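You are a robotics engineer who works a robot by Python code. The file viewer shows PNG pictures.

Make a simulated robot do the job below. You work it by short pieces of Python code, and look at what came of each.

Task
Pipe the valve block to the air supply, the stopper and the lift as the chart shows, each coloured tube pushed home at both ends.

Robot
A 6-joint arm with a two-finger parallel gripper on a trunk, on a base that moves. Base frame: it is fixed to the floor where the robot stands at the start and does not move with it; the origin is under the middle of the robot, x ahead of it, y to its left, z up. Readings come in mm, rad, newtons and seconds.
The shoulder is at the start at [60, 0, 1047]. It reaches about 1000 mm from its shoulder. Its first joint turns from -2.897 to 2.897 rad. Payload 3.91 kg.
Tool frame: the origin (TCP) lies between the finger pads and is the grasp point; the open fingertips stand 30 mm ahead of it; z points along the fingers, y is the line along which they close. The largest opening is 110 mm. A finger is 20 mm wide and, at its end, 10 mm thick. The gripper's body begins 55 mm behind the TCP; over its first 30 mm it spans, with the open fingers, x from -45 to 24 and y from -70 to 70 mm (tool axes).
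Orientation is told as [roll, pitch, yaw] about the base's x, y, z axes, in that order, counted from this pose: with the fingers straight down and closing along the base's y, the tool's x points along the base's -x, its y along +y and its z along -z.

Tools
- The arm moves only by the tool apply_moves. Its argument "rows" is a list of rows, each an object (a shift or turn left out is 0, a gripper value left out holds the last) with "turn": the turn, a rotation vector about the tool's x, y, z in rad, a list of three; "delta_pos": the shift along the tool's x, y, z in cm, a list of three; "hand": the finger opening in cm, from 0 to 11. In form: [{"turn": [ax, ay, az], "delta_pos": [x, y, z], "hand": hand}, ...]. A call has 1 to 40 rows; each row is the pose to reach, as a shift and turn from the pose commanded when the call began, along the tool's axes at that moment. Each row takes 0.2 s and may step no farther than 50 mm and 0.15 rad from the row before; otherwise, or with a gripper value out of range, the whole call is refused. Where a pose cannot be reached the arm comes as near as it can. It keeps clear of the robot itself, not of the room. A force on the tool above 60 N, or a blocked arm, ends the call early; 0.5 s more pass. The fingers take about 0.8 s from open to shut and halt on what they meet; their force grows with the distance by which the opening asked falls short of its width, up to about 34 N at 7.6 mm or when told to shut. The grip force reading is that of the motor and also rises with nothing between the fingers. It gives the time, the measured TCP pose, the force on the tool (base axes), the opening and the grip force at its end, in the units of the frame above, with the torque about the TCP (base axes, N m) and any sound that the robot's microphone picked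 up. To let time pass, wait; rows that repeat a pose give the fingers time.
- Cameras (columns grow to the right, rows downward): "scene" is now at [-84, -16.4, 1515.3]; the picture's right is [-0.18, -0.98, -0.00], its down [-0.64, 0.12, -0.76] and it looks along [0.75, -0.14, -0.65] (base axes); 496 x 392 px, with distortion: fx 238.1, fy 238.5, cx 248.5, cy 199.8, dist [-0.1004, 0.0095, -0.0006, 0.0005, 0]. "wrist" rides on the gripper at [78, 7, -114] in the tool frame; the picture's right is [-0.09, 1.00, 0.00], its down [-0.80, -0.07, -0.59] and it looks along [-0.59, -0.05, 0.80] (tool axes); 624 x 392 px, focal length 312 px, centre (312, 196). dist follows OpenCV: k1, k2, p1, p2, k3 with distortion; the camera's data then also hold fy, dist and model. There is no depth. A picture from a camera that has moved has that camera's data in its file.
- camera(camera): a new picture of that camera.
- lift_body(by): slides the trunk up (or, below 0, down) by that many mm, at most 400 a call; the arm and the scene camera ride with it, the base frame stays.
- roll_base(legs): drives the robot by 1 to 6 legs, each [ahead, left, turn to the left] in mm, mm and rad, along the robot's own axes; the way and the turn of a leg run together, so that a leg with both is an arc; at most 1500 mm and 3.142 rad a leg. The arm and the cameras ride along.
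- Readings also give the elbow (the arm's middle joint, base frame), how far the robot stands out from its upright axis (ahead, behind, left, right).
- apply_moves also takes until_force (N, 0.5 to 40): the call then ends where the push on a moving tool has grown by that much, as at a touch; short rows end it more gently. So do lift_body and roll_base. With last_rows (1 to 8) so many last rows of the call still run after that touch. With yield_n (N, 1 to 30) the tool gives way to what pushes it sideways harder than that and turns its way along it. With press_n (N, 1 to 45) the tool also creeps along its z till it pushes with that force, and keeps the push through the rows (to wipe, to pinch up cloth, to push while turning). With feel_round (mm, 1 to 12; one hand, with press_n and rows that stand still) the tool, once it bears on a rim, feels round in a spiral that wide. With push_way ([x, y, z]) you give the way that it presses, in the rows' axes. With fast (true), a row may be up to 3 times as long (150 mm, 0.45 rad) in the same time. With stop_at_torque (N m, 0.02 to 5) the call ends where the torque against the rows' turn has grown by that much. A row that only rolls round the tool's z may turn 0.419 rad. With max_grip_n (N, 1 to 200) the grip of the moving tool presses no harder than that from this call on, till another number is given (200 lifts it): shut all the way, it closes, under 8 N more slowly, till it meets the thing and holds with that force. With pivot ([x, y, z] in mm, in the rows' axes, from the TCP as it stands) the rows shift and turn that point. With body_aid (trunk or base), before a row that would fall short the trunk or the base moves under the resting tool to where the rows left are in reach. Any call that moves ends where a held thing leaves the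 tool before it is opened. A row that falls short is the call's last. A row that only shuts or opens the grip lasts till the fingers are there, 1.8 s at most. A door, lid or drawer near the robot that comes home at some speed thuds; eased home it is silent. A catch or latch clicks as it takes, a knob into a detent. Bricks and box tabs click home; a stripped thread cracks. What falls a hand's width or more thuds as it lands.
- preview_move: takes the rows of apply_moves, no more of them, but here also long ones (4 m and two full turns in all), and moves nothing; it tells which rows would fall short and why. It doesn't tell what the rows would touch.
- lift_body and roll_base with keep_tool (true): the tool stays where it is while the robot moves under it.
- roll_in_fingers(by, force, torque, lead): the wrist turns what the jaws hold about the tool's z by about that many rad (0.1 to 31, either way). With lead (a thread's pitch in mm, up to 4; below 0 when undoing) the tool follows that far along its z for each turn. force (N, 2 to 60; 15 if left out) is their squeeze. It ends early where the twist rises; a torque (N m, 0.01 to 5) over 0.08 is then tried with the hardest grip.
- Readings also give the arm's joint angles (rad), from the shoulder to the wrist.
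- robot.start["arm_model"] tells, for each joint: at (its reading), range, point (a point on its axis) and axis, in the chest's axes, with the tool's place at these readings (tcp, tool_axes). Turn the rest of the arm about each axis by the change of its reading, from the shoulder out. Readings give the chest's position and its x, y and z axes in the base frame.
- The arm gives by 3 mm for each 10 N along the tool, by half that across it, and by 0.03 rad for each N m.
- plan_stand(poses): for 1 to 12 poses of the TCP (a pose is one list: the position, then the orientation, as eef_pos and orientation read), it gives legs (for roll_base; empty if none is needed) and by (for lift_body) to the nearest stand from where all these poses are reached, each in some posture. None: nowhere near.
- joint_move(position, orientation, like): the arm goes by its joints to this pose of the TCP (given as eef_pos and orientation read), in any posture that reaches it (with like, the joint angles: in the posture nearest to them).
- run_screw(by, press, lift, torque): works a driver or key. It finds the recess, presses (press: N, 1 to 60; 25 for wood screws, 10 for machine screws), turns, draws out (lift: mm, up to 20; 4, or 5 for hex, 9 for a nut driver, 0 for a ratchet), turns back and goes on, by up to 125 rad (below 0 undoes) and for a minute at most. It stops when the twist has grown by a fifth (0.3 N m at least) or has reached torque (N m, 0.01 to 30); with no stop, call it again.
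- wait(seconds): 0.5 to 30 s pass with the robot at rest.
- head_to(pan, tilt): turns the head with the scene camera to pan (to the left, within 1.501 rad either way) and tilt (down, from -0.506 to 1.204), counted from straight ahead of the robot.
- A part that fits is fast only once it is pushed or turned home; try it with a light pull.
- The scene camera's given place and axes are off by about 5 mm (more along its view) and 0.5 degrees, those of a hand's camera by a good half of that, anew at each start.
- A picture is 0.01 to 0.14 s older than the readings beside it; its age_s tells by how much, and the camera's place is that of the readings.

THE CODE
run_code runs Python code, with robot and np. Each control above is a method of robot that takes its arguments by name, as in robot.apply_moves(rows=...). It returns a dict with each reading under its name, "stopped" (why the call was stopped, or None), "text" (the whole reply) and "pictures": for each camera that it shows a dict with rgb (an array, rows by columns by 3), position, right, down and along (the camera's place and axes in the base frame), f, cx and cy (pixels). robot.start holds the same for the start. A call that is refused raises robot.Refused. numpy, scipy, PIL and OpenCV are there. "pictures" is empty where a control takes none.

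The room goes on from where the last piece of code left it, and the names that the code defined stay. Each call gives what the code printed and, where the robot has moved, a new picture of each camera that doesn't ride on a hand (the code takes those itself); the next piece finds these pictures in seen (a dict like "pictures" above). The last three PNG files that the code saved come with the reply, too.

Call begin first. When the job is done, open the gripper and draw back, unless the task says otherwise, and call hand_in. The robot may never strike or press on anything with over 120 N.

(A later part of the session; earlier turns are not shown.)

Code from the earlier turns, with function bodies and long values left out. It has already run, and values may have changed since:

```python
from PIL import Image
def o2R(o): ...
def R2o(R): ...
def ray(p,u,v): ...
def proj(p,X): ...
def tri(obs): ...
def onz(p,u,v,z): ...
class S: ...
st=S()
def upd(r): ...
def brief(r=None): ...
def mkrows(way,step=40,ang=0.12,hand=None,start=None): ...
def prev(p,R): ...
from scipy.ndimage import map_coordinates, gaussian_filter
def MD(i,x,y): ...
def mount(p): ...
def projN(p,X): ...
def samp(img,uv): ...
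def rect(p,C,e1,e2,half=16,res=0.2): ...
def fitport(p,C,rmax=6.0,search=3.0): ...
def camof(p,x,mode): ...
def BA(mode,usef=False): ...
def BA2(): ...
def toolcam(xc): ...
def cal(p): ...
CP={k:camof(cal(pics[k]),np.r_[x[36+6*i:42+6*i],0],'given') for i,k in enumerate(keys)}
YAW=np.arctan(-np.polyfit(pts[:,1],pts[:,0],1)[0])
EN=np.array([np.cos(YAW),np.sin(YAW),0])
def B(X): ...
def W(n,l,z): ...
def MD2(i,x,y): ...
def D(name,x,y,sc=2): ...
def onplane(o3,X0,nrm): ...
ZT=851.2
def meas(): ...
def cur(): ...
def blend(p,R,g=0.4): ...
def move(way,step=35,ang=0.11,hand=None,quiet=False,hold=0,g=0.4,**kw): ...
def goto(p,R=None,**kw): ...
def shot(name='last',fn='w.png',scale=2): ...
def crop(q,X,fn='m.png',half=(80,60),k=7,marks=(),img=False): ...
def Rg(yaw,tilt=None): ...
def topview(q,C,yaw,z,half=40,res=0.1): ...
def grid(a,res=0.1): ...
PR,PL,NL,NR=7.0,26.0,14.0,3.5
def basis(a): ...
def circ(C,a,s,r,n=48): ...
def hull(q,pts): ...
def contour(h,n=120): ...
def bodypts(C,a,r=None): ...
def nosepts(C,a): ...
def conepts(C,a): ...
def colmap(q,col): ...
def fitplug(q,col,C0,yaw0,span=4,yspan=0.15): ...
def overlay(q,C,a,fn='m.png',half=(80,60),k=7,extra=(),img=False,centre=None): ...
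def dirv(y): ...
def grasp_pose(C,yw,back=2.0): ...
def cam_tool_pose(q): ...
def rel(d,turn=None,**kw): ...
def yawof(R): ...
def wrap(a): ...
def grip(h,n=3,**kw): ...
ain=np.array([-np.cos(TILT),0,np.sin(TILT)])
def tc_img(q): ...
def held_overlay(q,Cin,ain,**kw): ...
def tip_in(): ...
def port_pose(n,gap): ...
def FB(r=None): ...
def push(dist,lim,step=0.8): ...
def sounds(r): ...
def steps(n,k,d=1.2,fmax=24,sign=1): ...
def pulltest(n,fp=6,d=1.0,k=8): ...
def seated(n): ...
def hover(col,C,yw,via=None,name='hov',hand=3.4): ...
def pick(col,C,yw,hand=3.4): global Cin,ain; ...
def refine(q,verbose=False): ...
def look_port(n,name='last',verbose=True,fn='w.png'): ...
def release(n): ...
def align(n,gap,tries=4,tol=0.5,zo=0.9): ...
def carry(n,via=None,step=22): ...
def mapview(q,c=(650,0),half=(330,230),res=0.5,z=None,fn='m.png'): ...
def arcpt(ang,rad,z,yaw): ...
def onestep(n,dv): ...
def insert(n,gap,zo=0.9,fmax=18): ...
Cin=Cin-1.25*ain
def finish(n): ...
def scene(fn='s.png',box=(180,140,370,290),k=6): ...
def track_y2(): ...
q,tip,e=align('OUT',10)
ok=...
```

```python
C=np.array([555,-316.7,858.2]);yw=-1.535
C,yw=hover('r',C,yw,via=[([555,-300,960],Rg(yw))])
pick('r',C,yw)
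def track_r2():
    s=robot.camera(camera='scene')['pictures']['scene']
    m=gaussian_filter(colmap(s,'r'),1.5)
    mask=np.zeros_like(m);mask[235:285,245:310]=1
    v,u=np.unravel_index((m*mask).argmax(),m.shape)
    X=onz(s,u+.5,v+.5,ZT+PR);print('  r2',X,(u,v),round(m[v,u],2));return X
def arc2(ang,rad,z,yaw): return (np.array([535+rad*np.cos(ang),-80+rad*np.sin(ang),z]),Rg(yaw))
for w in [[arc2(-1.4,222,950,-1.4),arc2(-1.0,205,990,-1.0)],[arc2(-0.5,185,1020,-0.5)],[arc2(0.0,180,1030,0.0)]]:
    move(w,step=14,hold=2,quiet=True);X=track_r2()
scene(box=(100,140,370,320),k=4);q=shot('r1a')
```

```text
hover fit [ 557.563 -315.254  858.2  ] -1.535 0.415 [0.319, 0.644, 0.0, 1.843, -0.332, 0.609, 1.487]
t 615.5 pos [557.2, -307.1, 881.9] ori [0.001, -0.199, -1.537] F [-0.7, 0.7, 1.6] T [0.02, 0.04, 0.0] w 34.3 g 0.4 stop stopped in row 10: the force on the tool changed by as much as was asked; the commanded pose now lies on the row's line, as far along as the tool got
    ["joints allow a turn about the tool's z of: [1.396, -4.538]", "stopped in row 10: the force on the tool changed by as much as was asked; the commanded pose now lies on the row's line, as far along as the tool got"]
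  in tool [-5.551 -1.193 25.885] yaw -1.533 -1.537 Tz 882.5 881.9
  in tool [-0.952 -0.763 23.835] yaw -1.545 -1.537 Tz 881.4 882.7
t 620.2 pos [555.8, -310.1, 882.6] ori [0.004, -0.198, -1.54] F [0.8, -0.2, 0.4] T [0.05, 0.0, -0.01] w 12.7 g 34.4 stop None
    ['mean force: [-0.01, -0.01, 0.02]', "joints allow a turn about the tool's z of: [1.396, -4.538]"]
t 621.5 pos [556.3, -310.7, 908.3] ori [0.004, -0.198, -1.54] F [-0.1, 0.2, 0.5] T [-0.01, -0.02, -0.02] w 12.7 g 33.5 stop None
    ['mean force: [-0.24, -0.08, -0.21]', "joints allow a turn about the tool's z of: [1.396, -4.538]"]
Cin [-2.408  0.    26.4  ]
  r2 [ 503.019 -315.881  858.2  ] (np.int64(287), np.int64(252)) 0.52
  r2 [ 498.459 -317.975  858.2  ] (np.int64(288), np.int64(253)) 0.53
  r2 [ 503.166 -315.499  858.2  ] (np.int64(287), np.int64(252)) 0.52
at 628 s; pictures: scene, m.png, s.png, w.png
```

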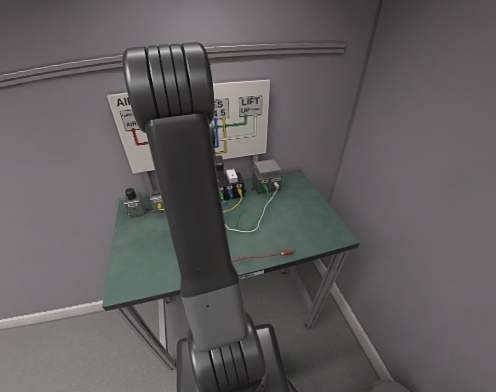

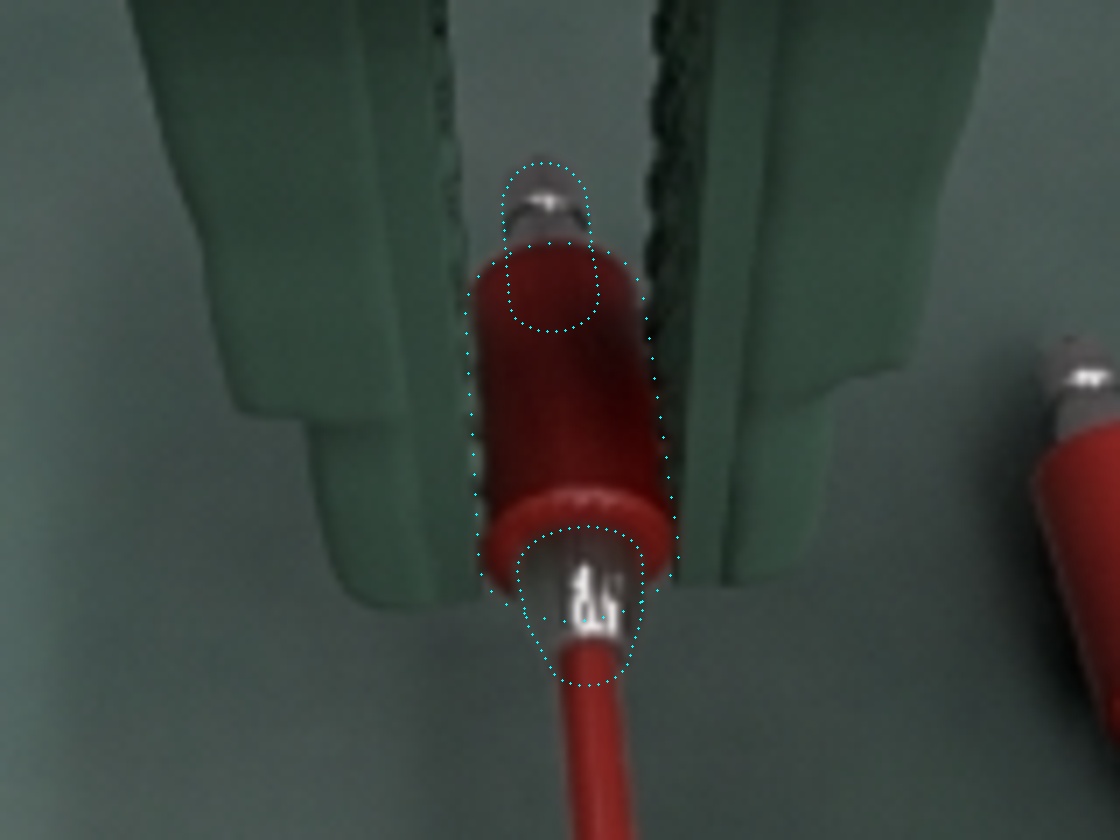

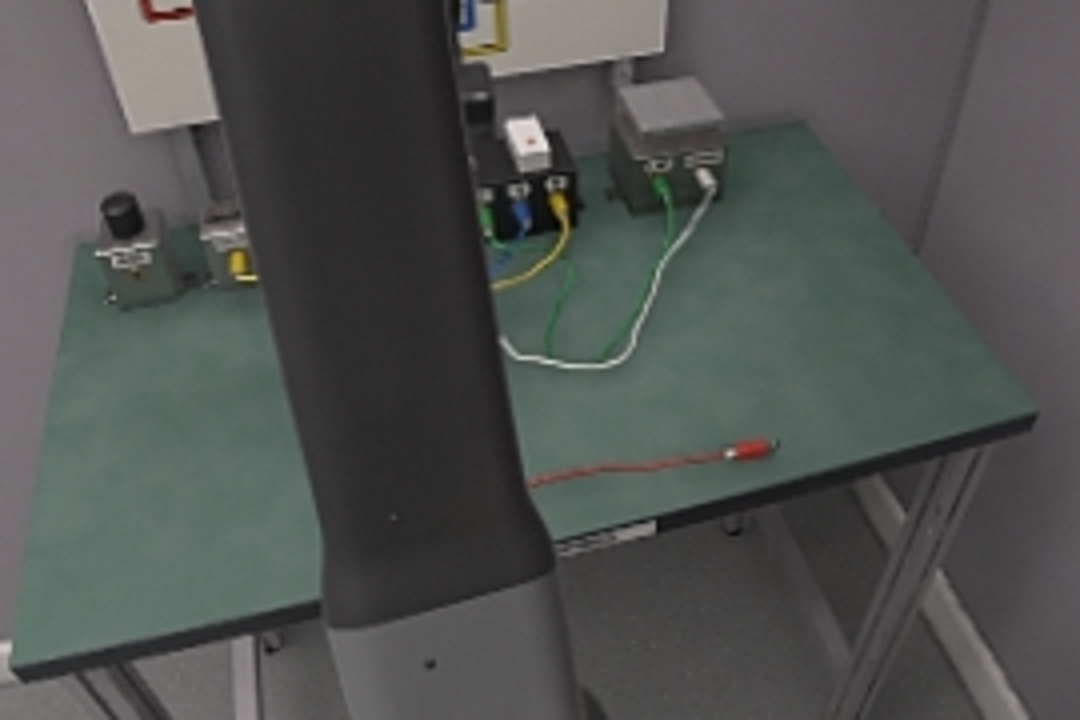

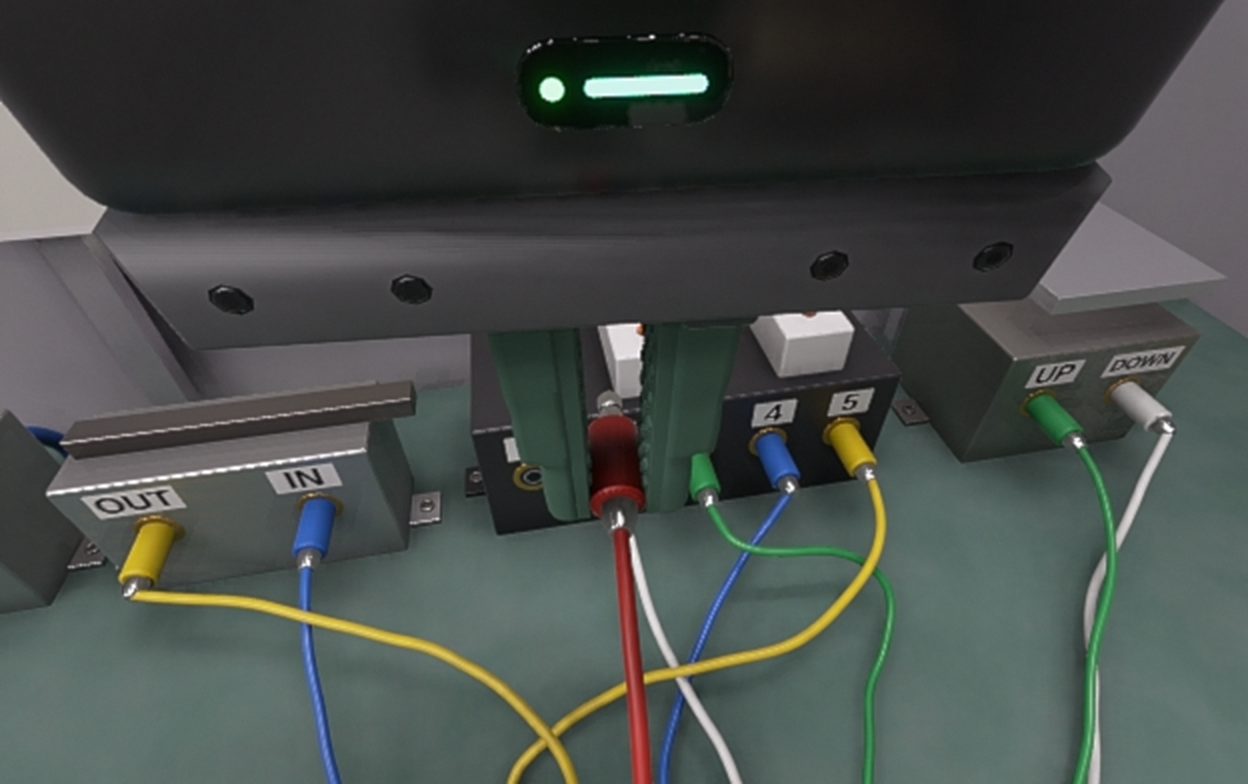

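```python
for w in [[arc2(0.5,190,1020,0.4)],[arc2(0.9,215,990,0.7)],[arc2(1.2,255,930,0.9)]]:
    move(w,step=14,hold=2,quiet=True);X=track_r2()
pc,Rc=cur()
goto([pc[0],pc[1],890],Rc,step=8,hold=1,until_force=3)
r=rel([0,0,-12],step=0.8,until_force=2.5)
r=upd(robot.apply_moves(rows=[{'hand':h} for h in (0.6,1.0,1.4,1.8,2.2,2.6,3.0,3.0,3.0)]));brief()
rel([0,0,40],step=8,hold=5)
q=shot('r1b',fn='w2.png')
goto([500,-60,1090],Rg(YAW,0.0),hand=11,hold=2)
q=shot('o20')
```

```text
r2 [ 539.193 -311.786  858.2  ] (np.int64(283), np.int64(244)) 0.5
  r2 [ 539.163 -311.615  858.2  ] (np.int64(283), np.int64(244)) 0.49
  r2 [ 539.261 -311.448  858.2  ] (np.int64(283), np.int64(244)) 0.5
t 637.3 pos [627.0, 157.5, 891.1] ori [0.001, -0.197, 0.898] F [0.6, -0.3, -0.1] T [-0.01, 0.0, -0.02] w 12.7 g 34.4 stop None
    ["joints allow a turn about the tool's z of: [3.316, -2.618]"]
t 640.5 pos [626.3, 156.7, 880.9] ori [0.001, -0.197, 0.898] F [-0.3, -0.6, 0.2] T [-0.01, 0.02, -0.03] w 12.7 g 34.2 stop stopped in row 13: the force on the tool changed by as much as was asked; the commanded pose now lies on the row's line, as far along as the tool got
    ["joints allow a turn about the tool's z of: [3.316, -2.618]", "stopped in row 13: the force on the tool changed by as much as was asked; the commanded pose now lies on the row's line, as far along as the tool got"]
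t 642.8 pos [627.1, 155.5, 880.8] ori [-0.001, -0.198, 0.898] F [-0.7, 0.1, -0.9] T [0.0, 0.02, -0.01] w 29.5 g 0.0 stop None
    ['mean force: [0.0, 0.18, 0.24]', "joints allow a turn about the tool's z of: [3.316, -2.618]"]
t 644.9 pos [627.0, 156.5, 922.4] ori [-0.001, -0.198, 0.898] F [-0.5, 0.0, -0.2] T [-0.03, 0.01, -0.05] w 29.5 g 0.0 stop None
    ['mean force: [-0.09, 0.08, 0.22]', "joints allow a turn about the tool's z of: [3.316, -2.618]"]
t 648.0 pos [502.8, -59.5, 1088.4] ori [0.002, -0.005, 0.104] F [0.3, -0.8, -0.5] T [0.0, -0.05, -0.02] w 109.9 g 0.1 stop None
    ['mean force: [-0.05, -0.06, 0.09]', "joints allow a turn about the tool's z of: [2.793, -3.142]"]
at 648 s; pictures: scene, w2.png, w.png
```

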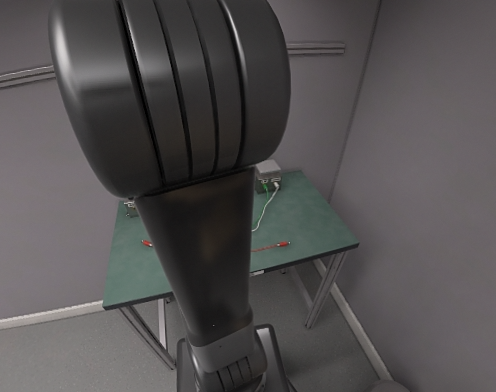

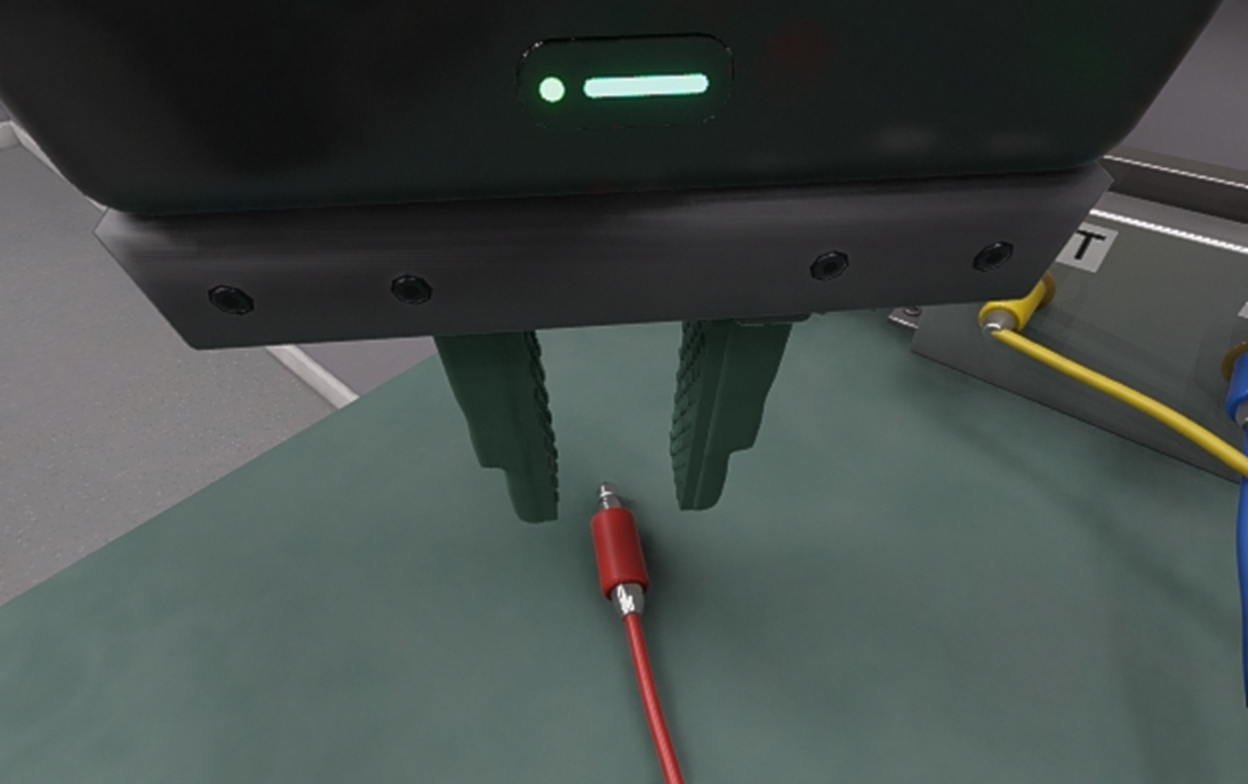

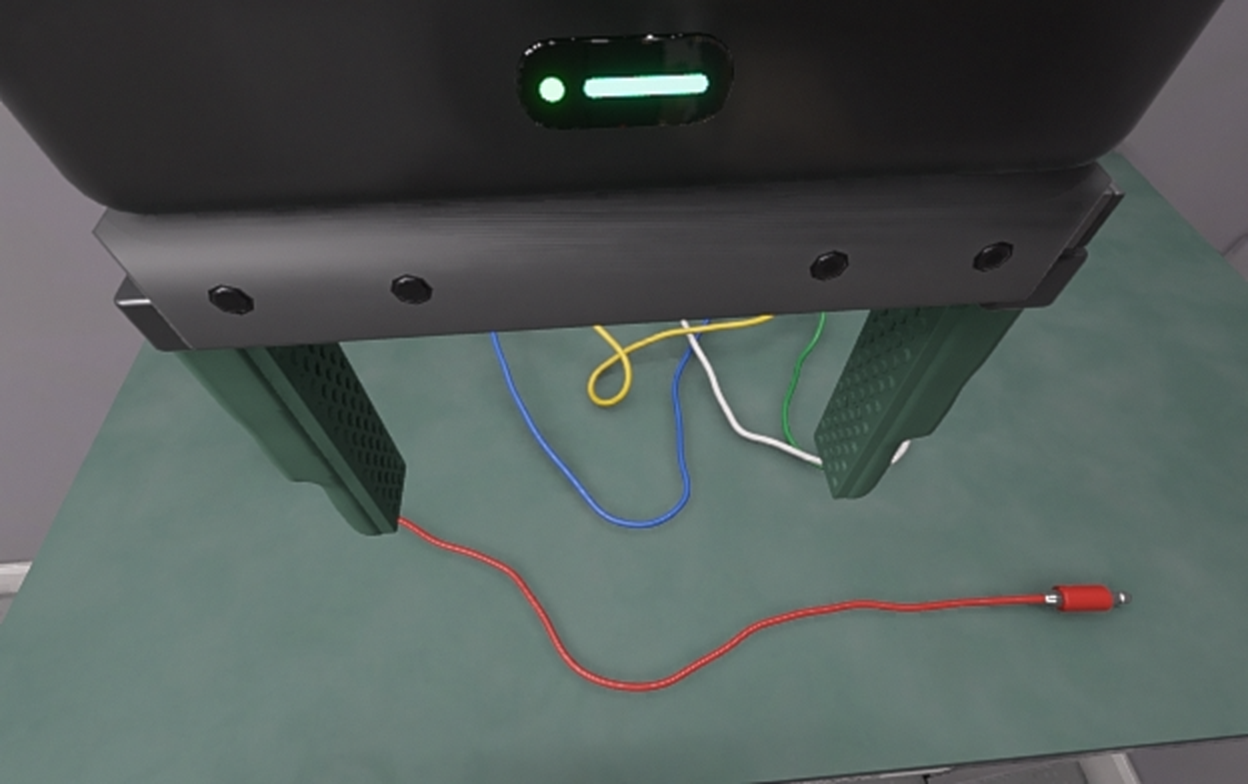

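```python
C0=onz(*D('o20',1084,598),ZT+PR);C,yw,sc=fitplug(CP['o20'],'r',C0,-1.5);print(C,yw,sc)
C,yw=hover('r',C,yw,via=[([C[0],C[1]+10,970],Rg(yw))])
pick('r',C,yw)
Image.open('m.png').save('m2.png')
def arc3(ang,rad,z,yaw): return (np.array([515+rad*np.cos(ang),-65+rad*np.sin(ang),z]),Rg(yaw))
move([arc3(-1.35,238,950,-1.35),arc3(-1.0,225,990,-1.0),arc3(-0.5,212,1010,-0.5),arc3(0.0,215,1010,0.0)],step=14,hold=2)
p1,R1=port_pose('1',16)
move([(p1+[0,0,35]-6*EN,R1)],step=10,hold=2)
q=shot('r2a')
```

```text
[ 544.372 -313.494  858.2  ] -1.5423419708353743 0.484124548677614
hover fit [ 544.025 -313.617  858.2  ] -1.54 0.424 [0.319, 0.63, 0.0, 1.873, -0.34, 0.595, 1.501]
t 657.1 pos [544.7, -307.4, 880.3] ori [-0.003, -0.2, -1.539] F [0.8, -0.3, 0.0] T [-0.03, -0.01, 0.01] w 33.5 g 0.0 stop stopped in row 14: the force on the tool changed by as much as was asked; the commanded pose now lies on the row's line, as far along as the tool got
    ["joints allow a turn about the tool's z of: [1.396, -4.538]", "stopped in row 14: the force on the tool changed by as much as was asked; the commanded pose now lies on the row's line, as far along as the tool got"]
  in tool [-3.045  0.089 25.004] yaw -1.551 -1.541 Tz 882.1 882.3
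t 659.9 pos [543.9, -304.8, 882.8] ori [0.002, -0.201, -1.541] F [0.4, -2.2, 1.8] T [-0.01, -0.01, -0.01] w 12.8 g 20.9 stop None
    ['mean force: [-0.04, -0.61, 0.91]', "joints allow a turn about the tool's z of: [1.396, -4.538]"]
t 661.2 pos [542.7, -308.4, 907.6] ori [0.0, -0.199, -1.541] F [-0.3, 0.0, -0.9] T [-0.04, 0.01, -0.01] w 12.8 g 20.0 stop None
    ['mean force: [-0.79, -0.08, -0.13]', "joints allow a turn about the tool's z of: [1.396, -4.538]"]
Cin [-3.852  0.    26.4  ]
t 667.9 pos [726.9, -64.1, 1013.0] ori [-0.001, -0.207, -0.005] F [0.7, -0.6, -0.7] T [0.01, 0.01, 0.03] w 12.8 g 21.1 stop None
    ['mean force: [-0.08, 0.09, -0.19]', "joints allow a turn about the tool's z of: [2.793, -3.142]"]
t 669.8 pos [758.6, -49.4, 954.2] ori [-0.001, -0.203, 0.105] F [-0.3, -0.7, -0.6] T [0.01, -0.01, 0.04] w 12.8 g 21.3 stop None
    ['mean force: [0.03, 0.07, -0.11]', "joints allow a turn about the tool's z of: [2.793, -2.967]"]
at 670 s; pictures: scene, m.png, m2.png, w.png
```

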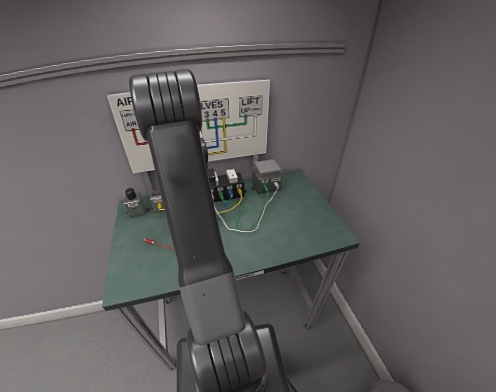

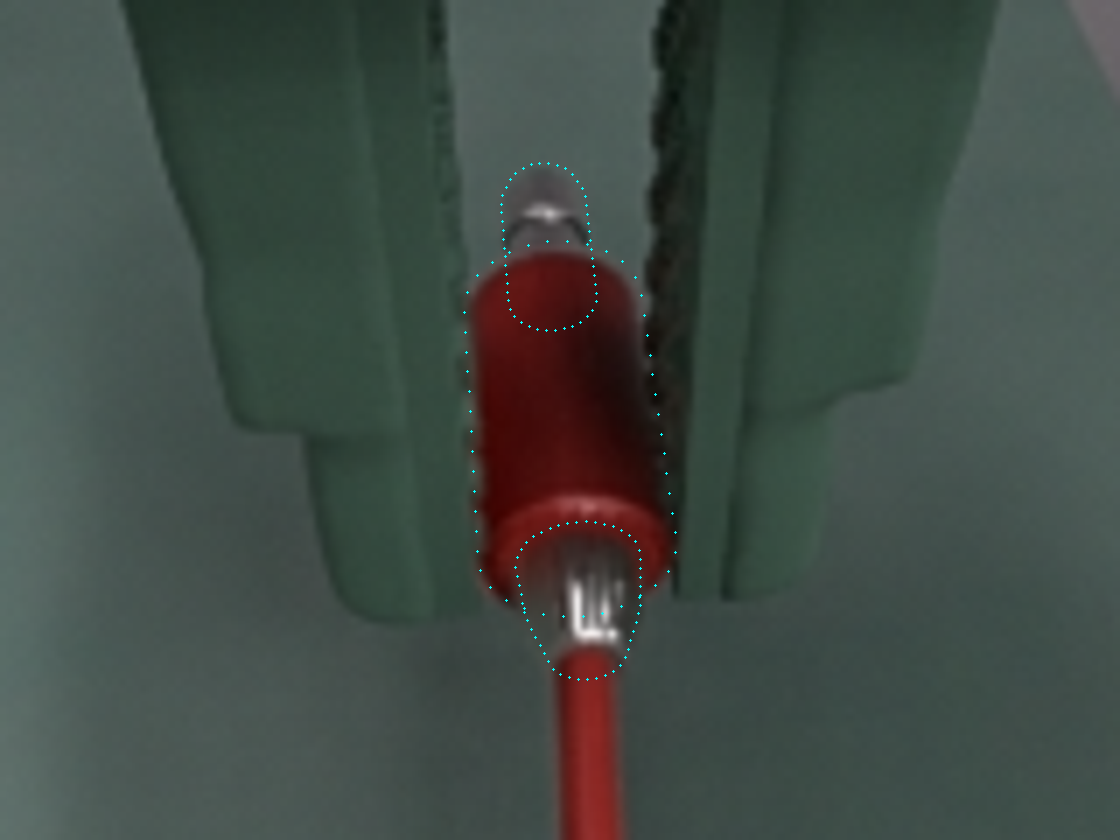

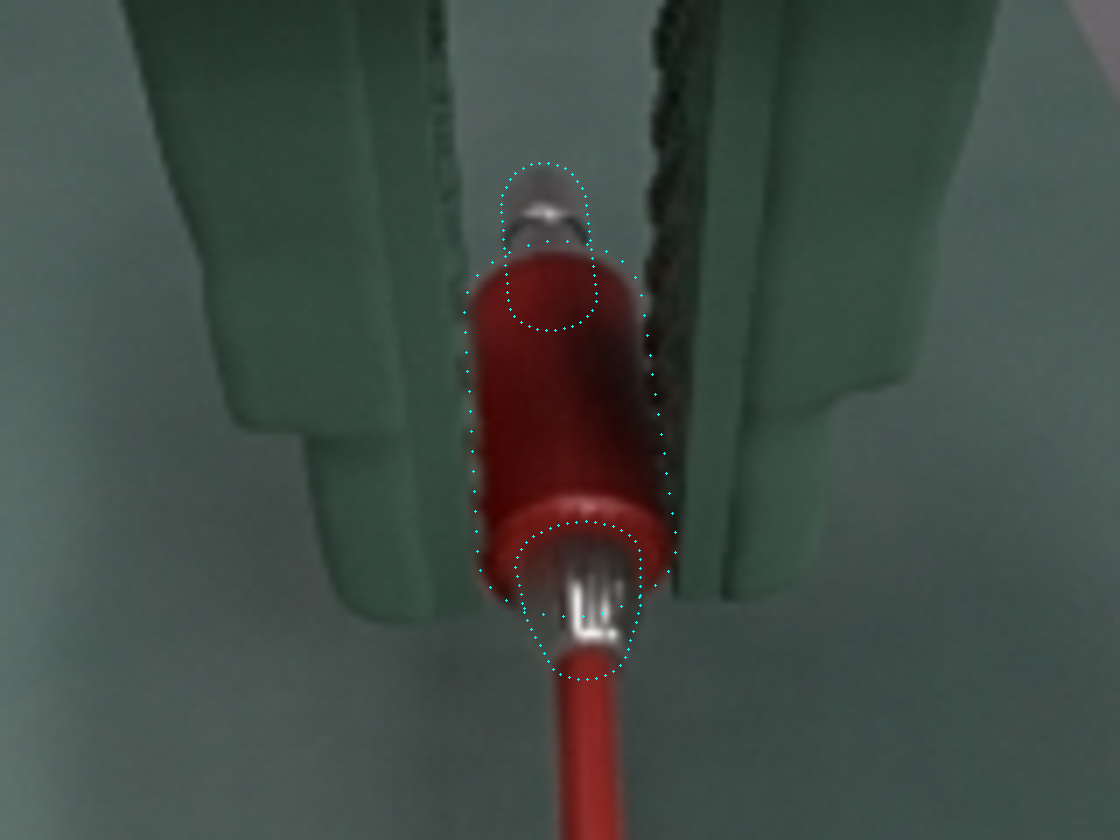

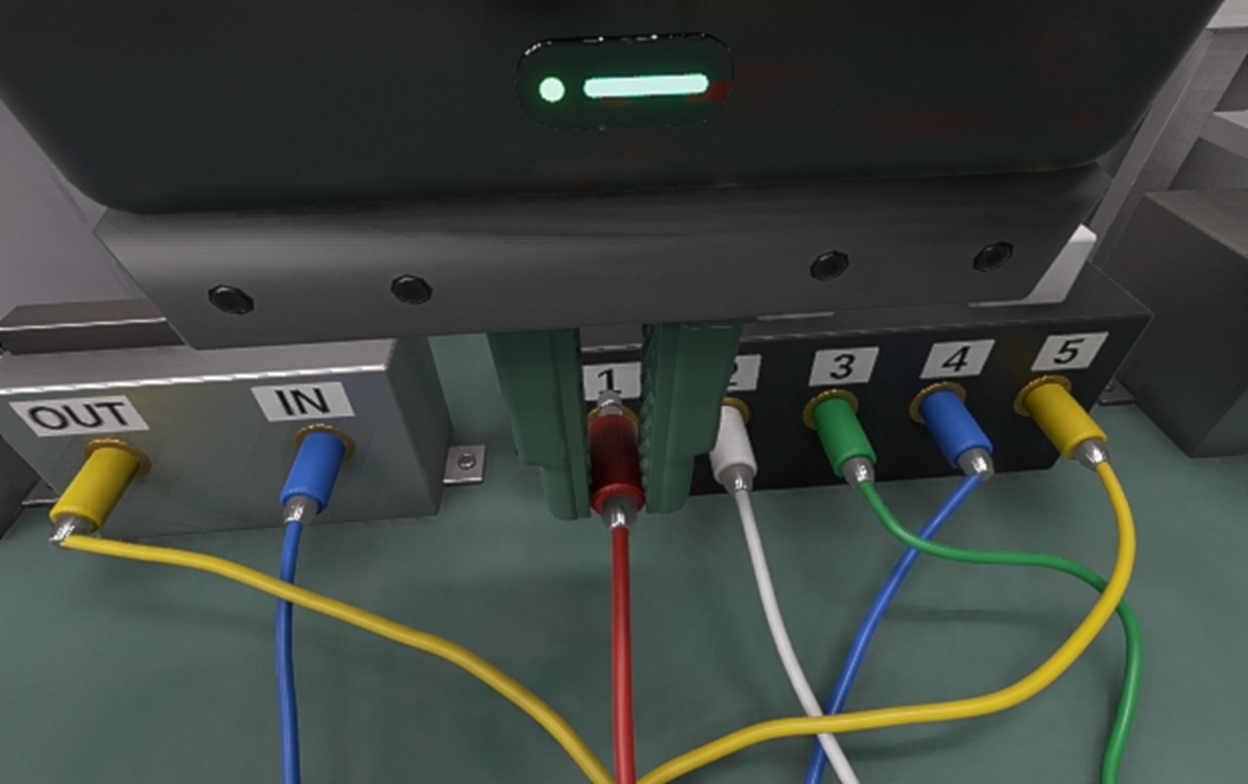

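```python
Cin=Cin-1.2*ain
p1,R1=port_pose('1',16)
r=move([(p1,R1)],step=5,hold=2,until_force=3)
q,tip,e=align('1',10)
```

```text
t 672.0 pos [766.4, -48.8, 919.7] ori [-0.001, -0.203, 0.103] F [0.4, -0.2, -0.2] T [0.01, 0.01, -0.01] w 12.8 g 20.3 stop None
    ['mean force: [0.11, 0.29, -0.24]', "joints allow a turn about the tool's z of: [2.793, -2.967]"]
tip-port (n,l,z) [-14.934   0.743   1.372] yaw err 0.0031 pitch 0.0034 ['1']
tip-port (n,l,z) [-11.216   0.122   1.637] yaw err 0.0018 pitch 0.0036 ['1']
tip-port (n,l,z) [-10.623   0.245   0.262] yaw err 0.0006 pitch 0.004 ['1']
tip-port (n,l,z) [-10.609   0.11    0.384] yaw err 0.0004 pitch 0.004 ['1']
at 674 s; pictures: scene, w.png, m.png
```

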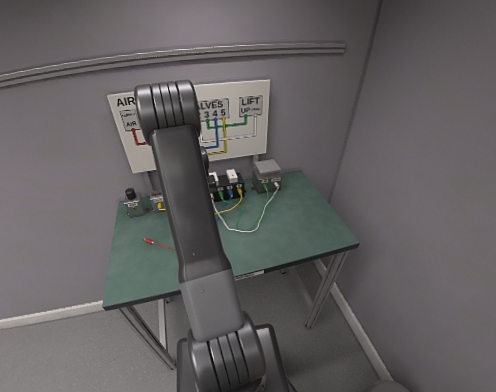

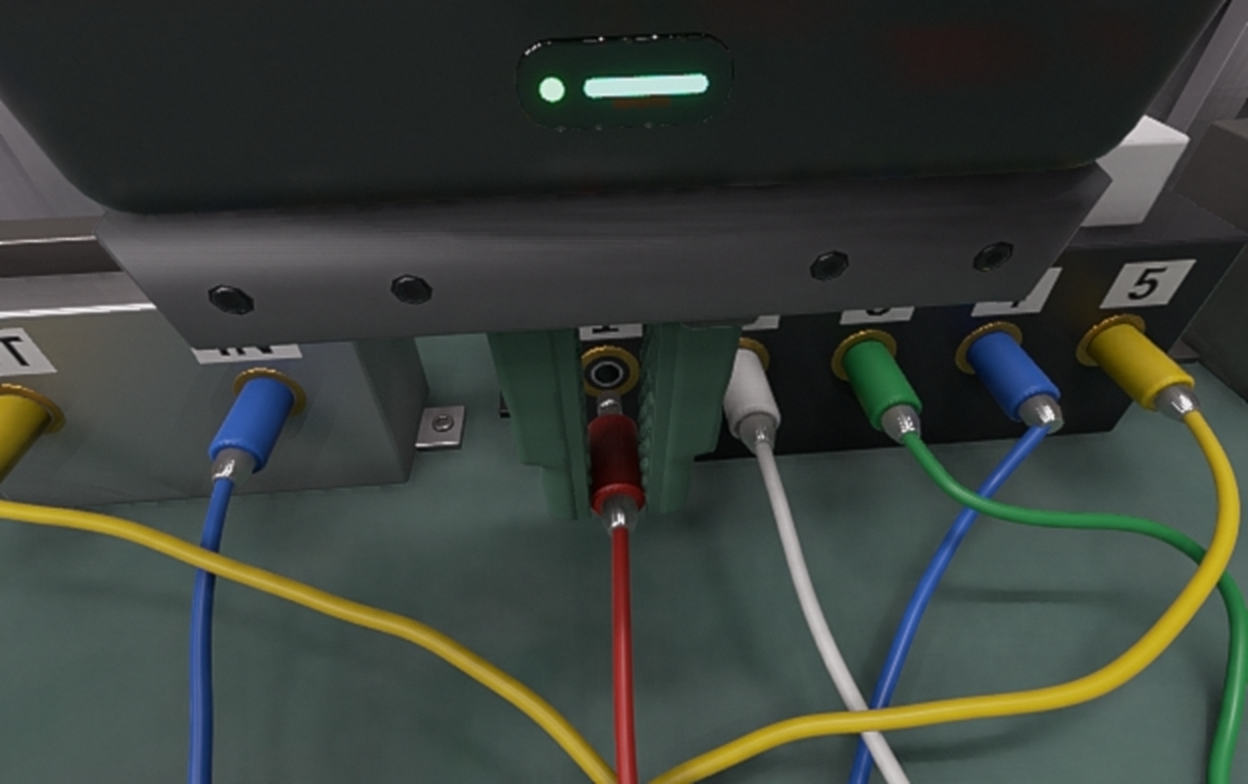

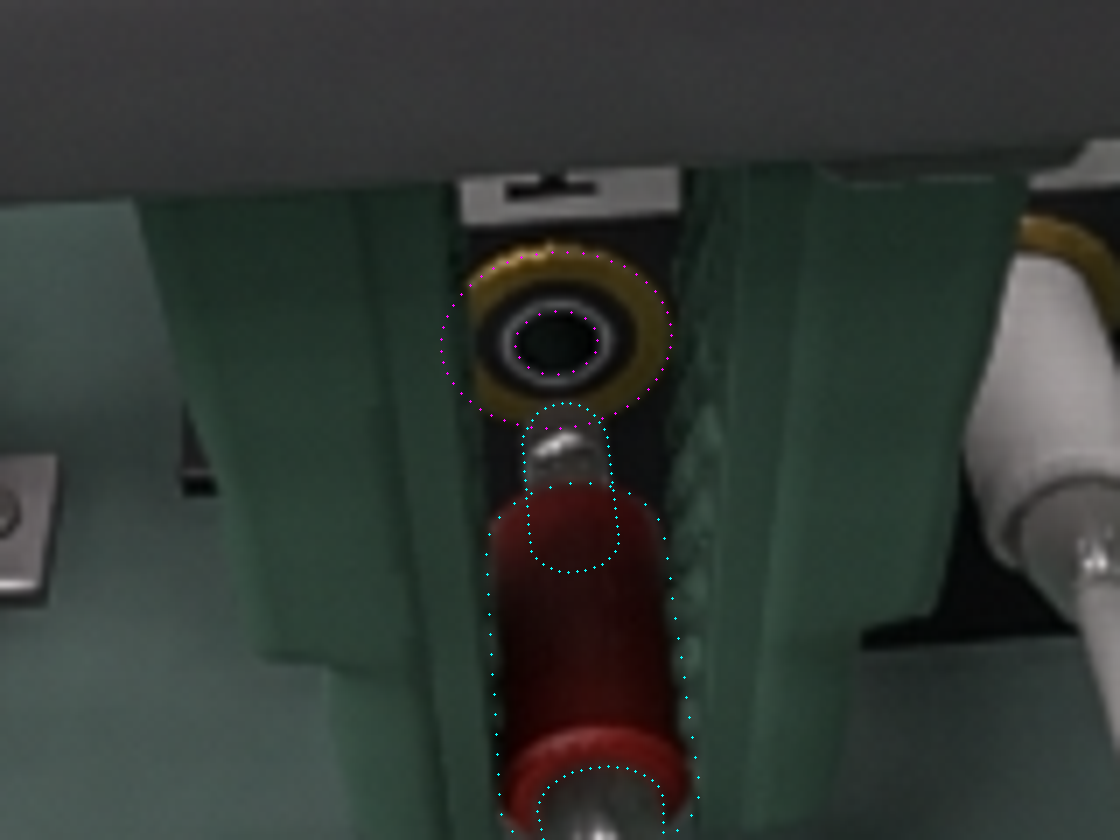

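```python
ok=insert('1',-e[0])
if ok: ok=finish('1')
if ok:
    release('1')
    goto([610,120,1020],Rg(0.5,0.1),hand=6,hold=2)
    q=shot('o21',fn='w2.png')
else: shot()
```

```text
[-2.52  0.04  0.41] F [-0.4 -0.  -0.4] 0 20.5 []
  [-1.73 -0.46  1.34] F [ 0.   0.2 -0.6] 0 19.7 []
  [-0.87 -0.37  0.16] F [-0.   0.1 -0.2] 0 20.1 []
  [-0.09  0.48  0.97] F [-1.1  0.   0.2] 0 20.3 []
  [ 1.15 -0.88  1.2 ] F [-1.3 -0.3  0.3] 0 33.8 []
  [ 2.93 -0.43  0.16] F [-3.  -0.8  1.5] 0 34.5 []
  [4.04 0.71 0.7 ] F [-3.   0.8 -0.2] 0 34.5 []
  [ 5.09 -0.81  0.79] F [-4.5  0.2 -0.3] 0 33.5 []
  [ 6.17 -0.24  0.16] F [-7.1  0.7  0.6] 0 33.5 []
  [7.22 0.16 0.44] F [-9.7  1.6  1. ] 0 34.5 []
  [10.96 -0.92  1.45] F [-9.7  0.9  1.6] 0 33.7 []
  [11.45  0.28  0.3 ] F [-9.2 -0.7  1.4] 0 34.1 ['heard: snap']
  [10.32 -0.5   0.62] F [-13.8  -1.7   1.1] 0 33.5 []
  [11.63  0.86  0.16] F [-17.6   1.1   1.6] 0 34.2 []
  [11.85  0.32  0.9 ] F [-21.6   0.8   1.8] 0 33.7 []
snap True depth 11.847372266188929
  [12.69 -0.44  1.09] F [-8.7 -1.2 -0.8] 0 34.4 []
  [11.87 -1.18  0.72] F [-2.1 -1.  -2.1] 0 34.4 []
  [11.38  1.16  0.72] F [-0.2 -0.8 -3.4] 0 33.6 []
  [12.45  0.55  0.78] F [ 3.  -0.3 -4.6] 0 33.7 []
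  [11.76 -1.36  1.14] F [ 7.5 -1.3 -6. ] 0 33.9 []
pull 7.484634761271404 gave 0.9292296122716177 ok True
  [11.76 -1.39  1.13] F [ 2.6 -0.2 -2.5] 0 33.8 []
  [11.5   0.64  0.2 ] F [-1.7  2.  -2.9] 0 33.5 []
  [11.87  0.09  0.6 ] F [-5.8  1.1 -0.4] 0 33.8 []
t 701.1 pos [794.5, -46.9, 920.8] ori [-0.001, -0.19, 0.104] F [0.2, -0.4, 0.3] T [0.0, -0.01, 0.0] w 25.5 g 0.1 stop None
    ['mean force: [-0.25, -0.12, -0.24]', "joints allow a turn about the tool's z of: [2.793, -2.967]"]
t 703.2 pos [760.6, -49.2, 969.8] ori [0.0, -0.202, 0.104] F [0.6, -0.3, -0.6] T [-0.04, -0.03, 0.03] w 25.5 g 0.1 stop None
    ["joints allow a turn about the tool's z of: [2.793, -2.967]"]
t 705.2 pos [611.3, 118.8, 1017.2] ori [-0.003, -0.11, 0.499] F [0.3, 0.2, -0.5] T [-0.01, 0.03, 0.0] w 59.3 g 0.1 stop None
    ['mean force: [-0.21, 0.63, 0.36]', "joints allow a turn about the tool's z of: [2.793, -2.967]"]
at 705 s; pictures: scene, w.png, m.png, w2.png
```

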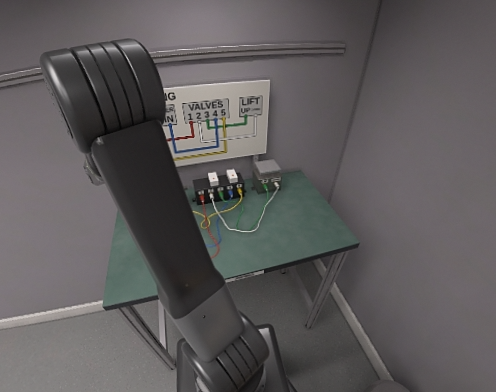

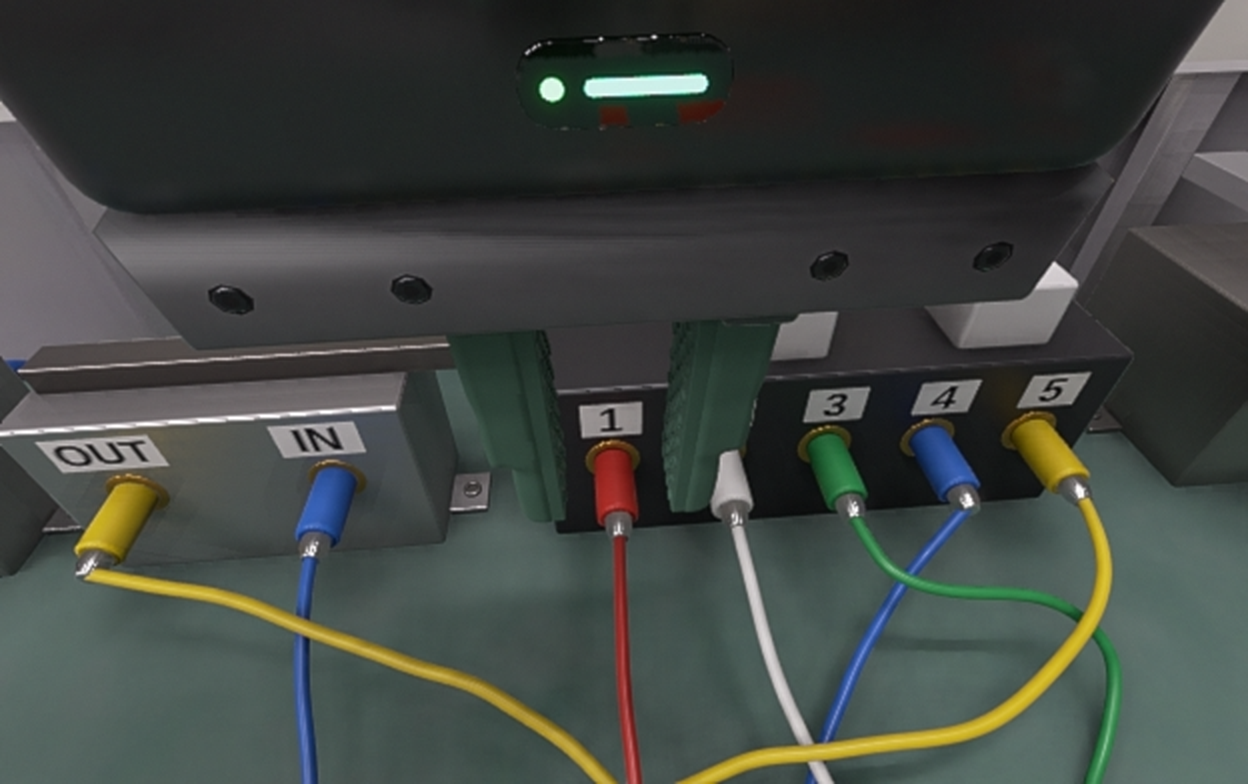

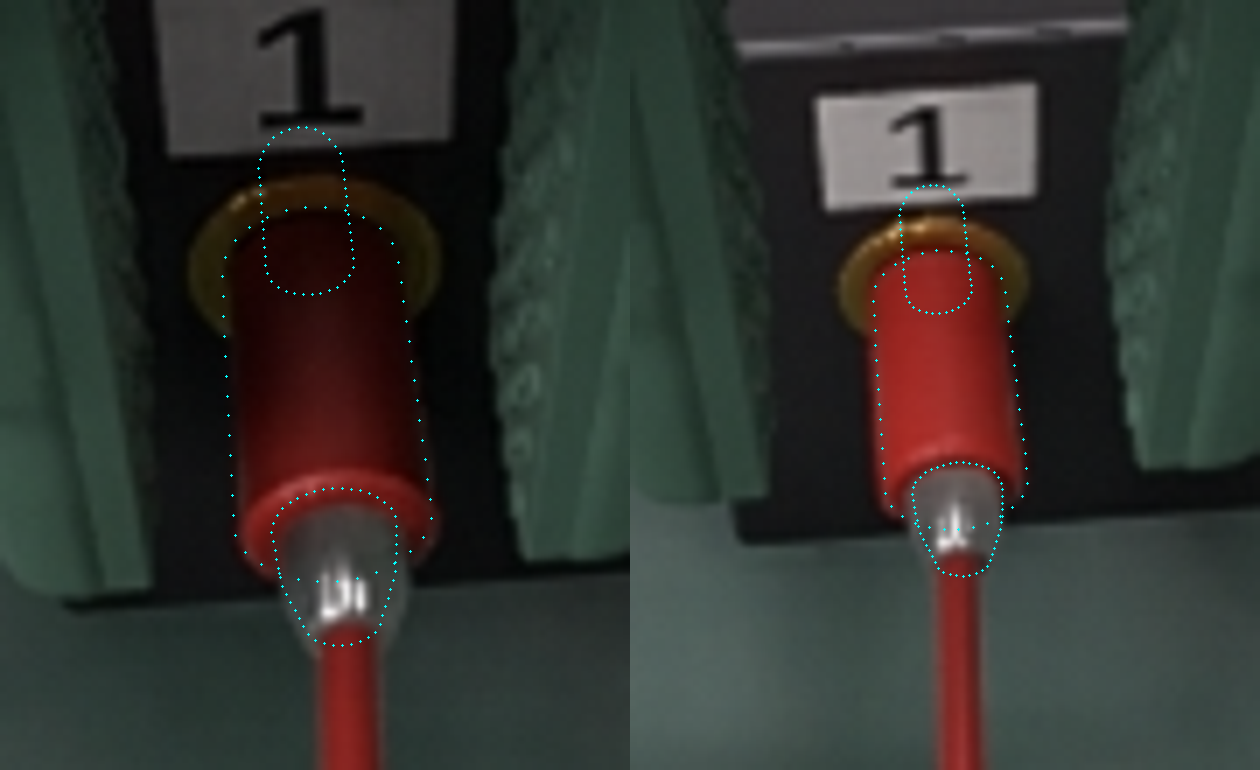

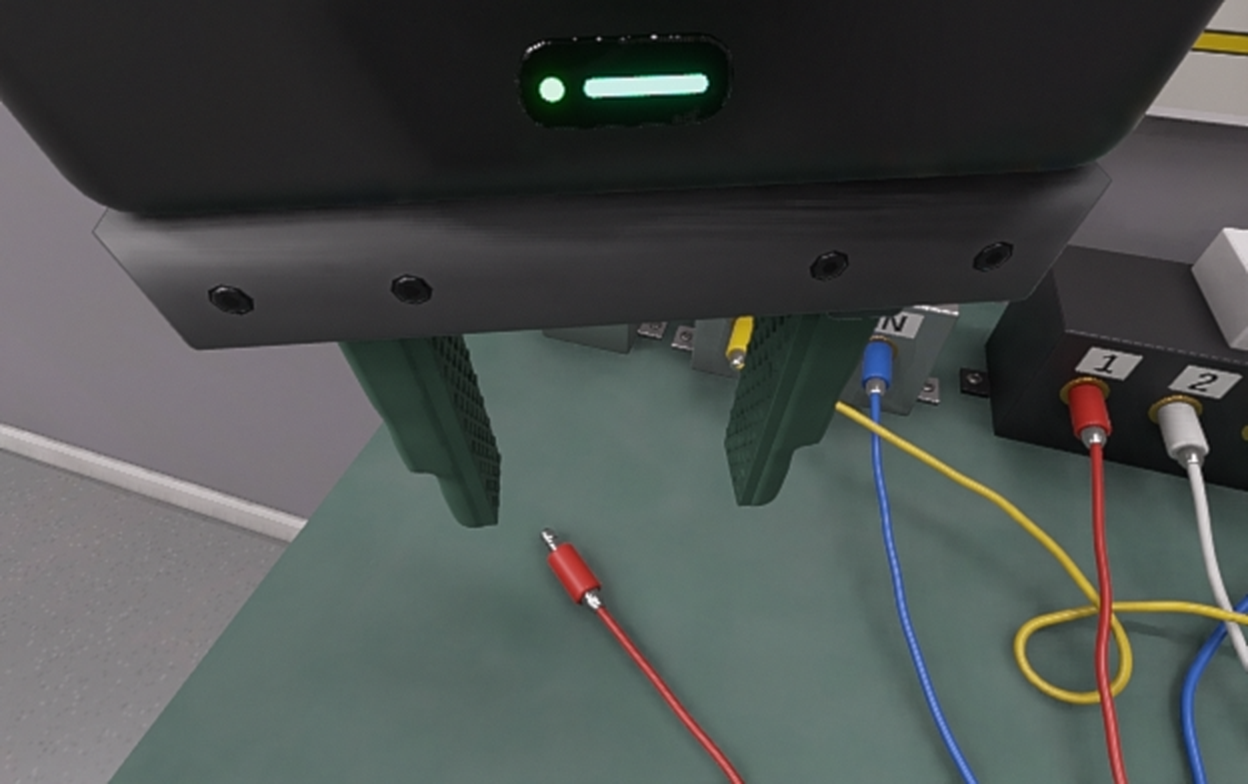

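```python
C0=onz(*D('o21',574,572),ZT+PR);C1=onz(*D('o21',547,535),ZT+PR);y0=np.arctan2(*(C1-C0)[1::-1])
C,yw,sc=fitplug(CP['o21'],'r',C0,y0);print(C,yw,sc)
C,yw=hover('r',C,yw)
pick('r',C,yw)
Image.open('m.png').save('m2.png')
carry('AIR',step=12)
q,tip,e=align('AIR',10)
```

```text
[641.767 157.463 858.2  ] 1.030001173930803 0.45996988594910565
hover fit [641.256 155.543 858.2  ] 1.033 0.386 [-0.557, 0.726, 0.0, 1.573, 0.14, 0.67, -0.574]
t 710.9 pos [636.5, 149.7, 881.4] ori [0.001, -0.202, 1.036] F [-0.6, 0.4, -0.2] T [-0.05, -0.02, -0.02] w 33.6 g 0.1 stop stopped in row 13: the force on the tool changed by as much as was asked; the commanded pose now lies on the row's line, as far along as the tool got
    ["joints allow a turn about the tool's z of: [3.491, -2.269]", "stopped in row 13: the force on the tool changed by as much as was asked; the commanded pose now lies on the row's line, as far along as the tool got"]
  in tool [-1.229  0.659 24.569] yaw 1.025 1.035 Tz 882.0 882.6
t 714.3 pos [639.7, 149.8, 882.4] ori [0.001, -0.204, 1.036] F [-0.8, -0.4, 0.8] T [-0.03, 0.03, 0.02] w 12.3 g 34.0 stop None
    ['mean force: [0.05, 0.19, -0.08]', "joints allow a turn about the tool's z of: [3.491, -2.269]"]
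t 715.6 pos [638.0, 149.4, 907.8] ori [0.0, -0.203, 1.035] F [0.1, -0.9, -0.1] T [0.02, 0.01, 0.03] w 12.3 g 34.2 stop None
    ['mean force: [0.36, -0.02, 0.25]', "joints allow a turn about the tool's z of: [3.491, -2.269]"]
Cin [-2.267  0.    26.4  ]
[636.7, 150.3, 949.5] [-0.875  0.291 -0.3  ] []
[696.7, 215.6, 952.2] [-0.179  0.219  0.   ] []
t 720.9 pos [737.6, 219.1, 918.7] ori [0.0, -0.203, 0.097] F [0.3, -0.4, -0.3] T [0.04, -0.03, -0.04] w 12.4 g 33.9 stop None
    ['mean force: [-0.12, 0.28, -0.23]', "joints allow a turn about the tool's z of: [2.269, -3.491]"]
tip-port (n,l,z) [-16.74    0.364  -0.669] yaw err -0.0017 pitch 0.0047 ['AIR']
tip-port (n,l,z) [-10.416   0.534   1.637] yaw err -0.0039 pitch 0.0043 ['AIR']
tip-port (n,l,z) [-10.203  -0.637   1.583] yaw err -0.0028 pitch 0.0032 ['AIR']
tip-port (n,l,z) [-10.699   0.333   2.007] yaw err -0.0019 pitch 0.005 ['AIR']
at 723 s; pictures: scene, m2.png, w.png, m.png
```

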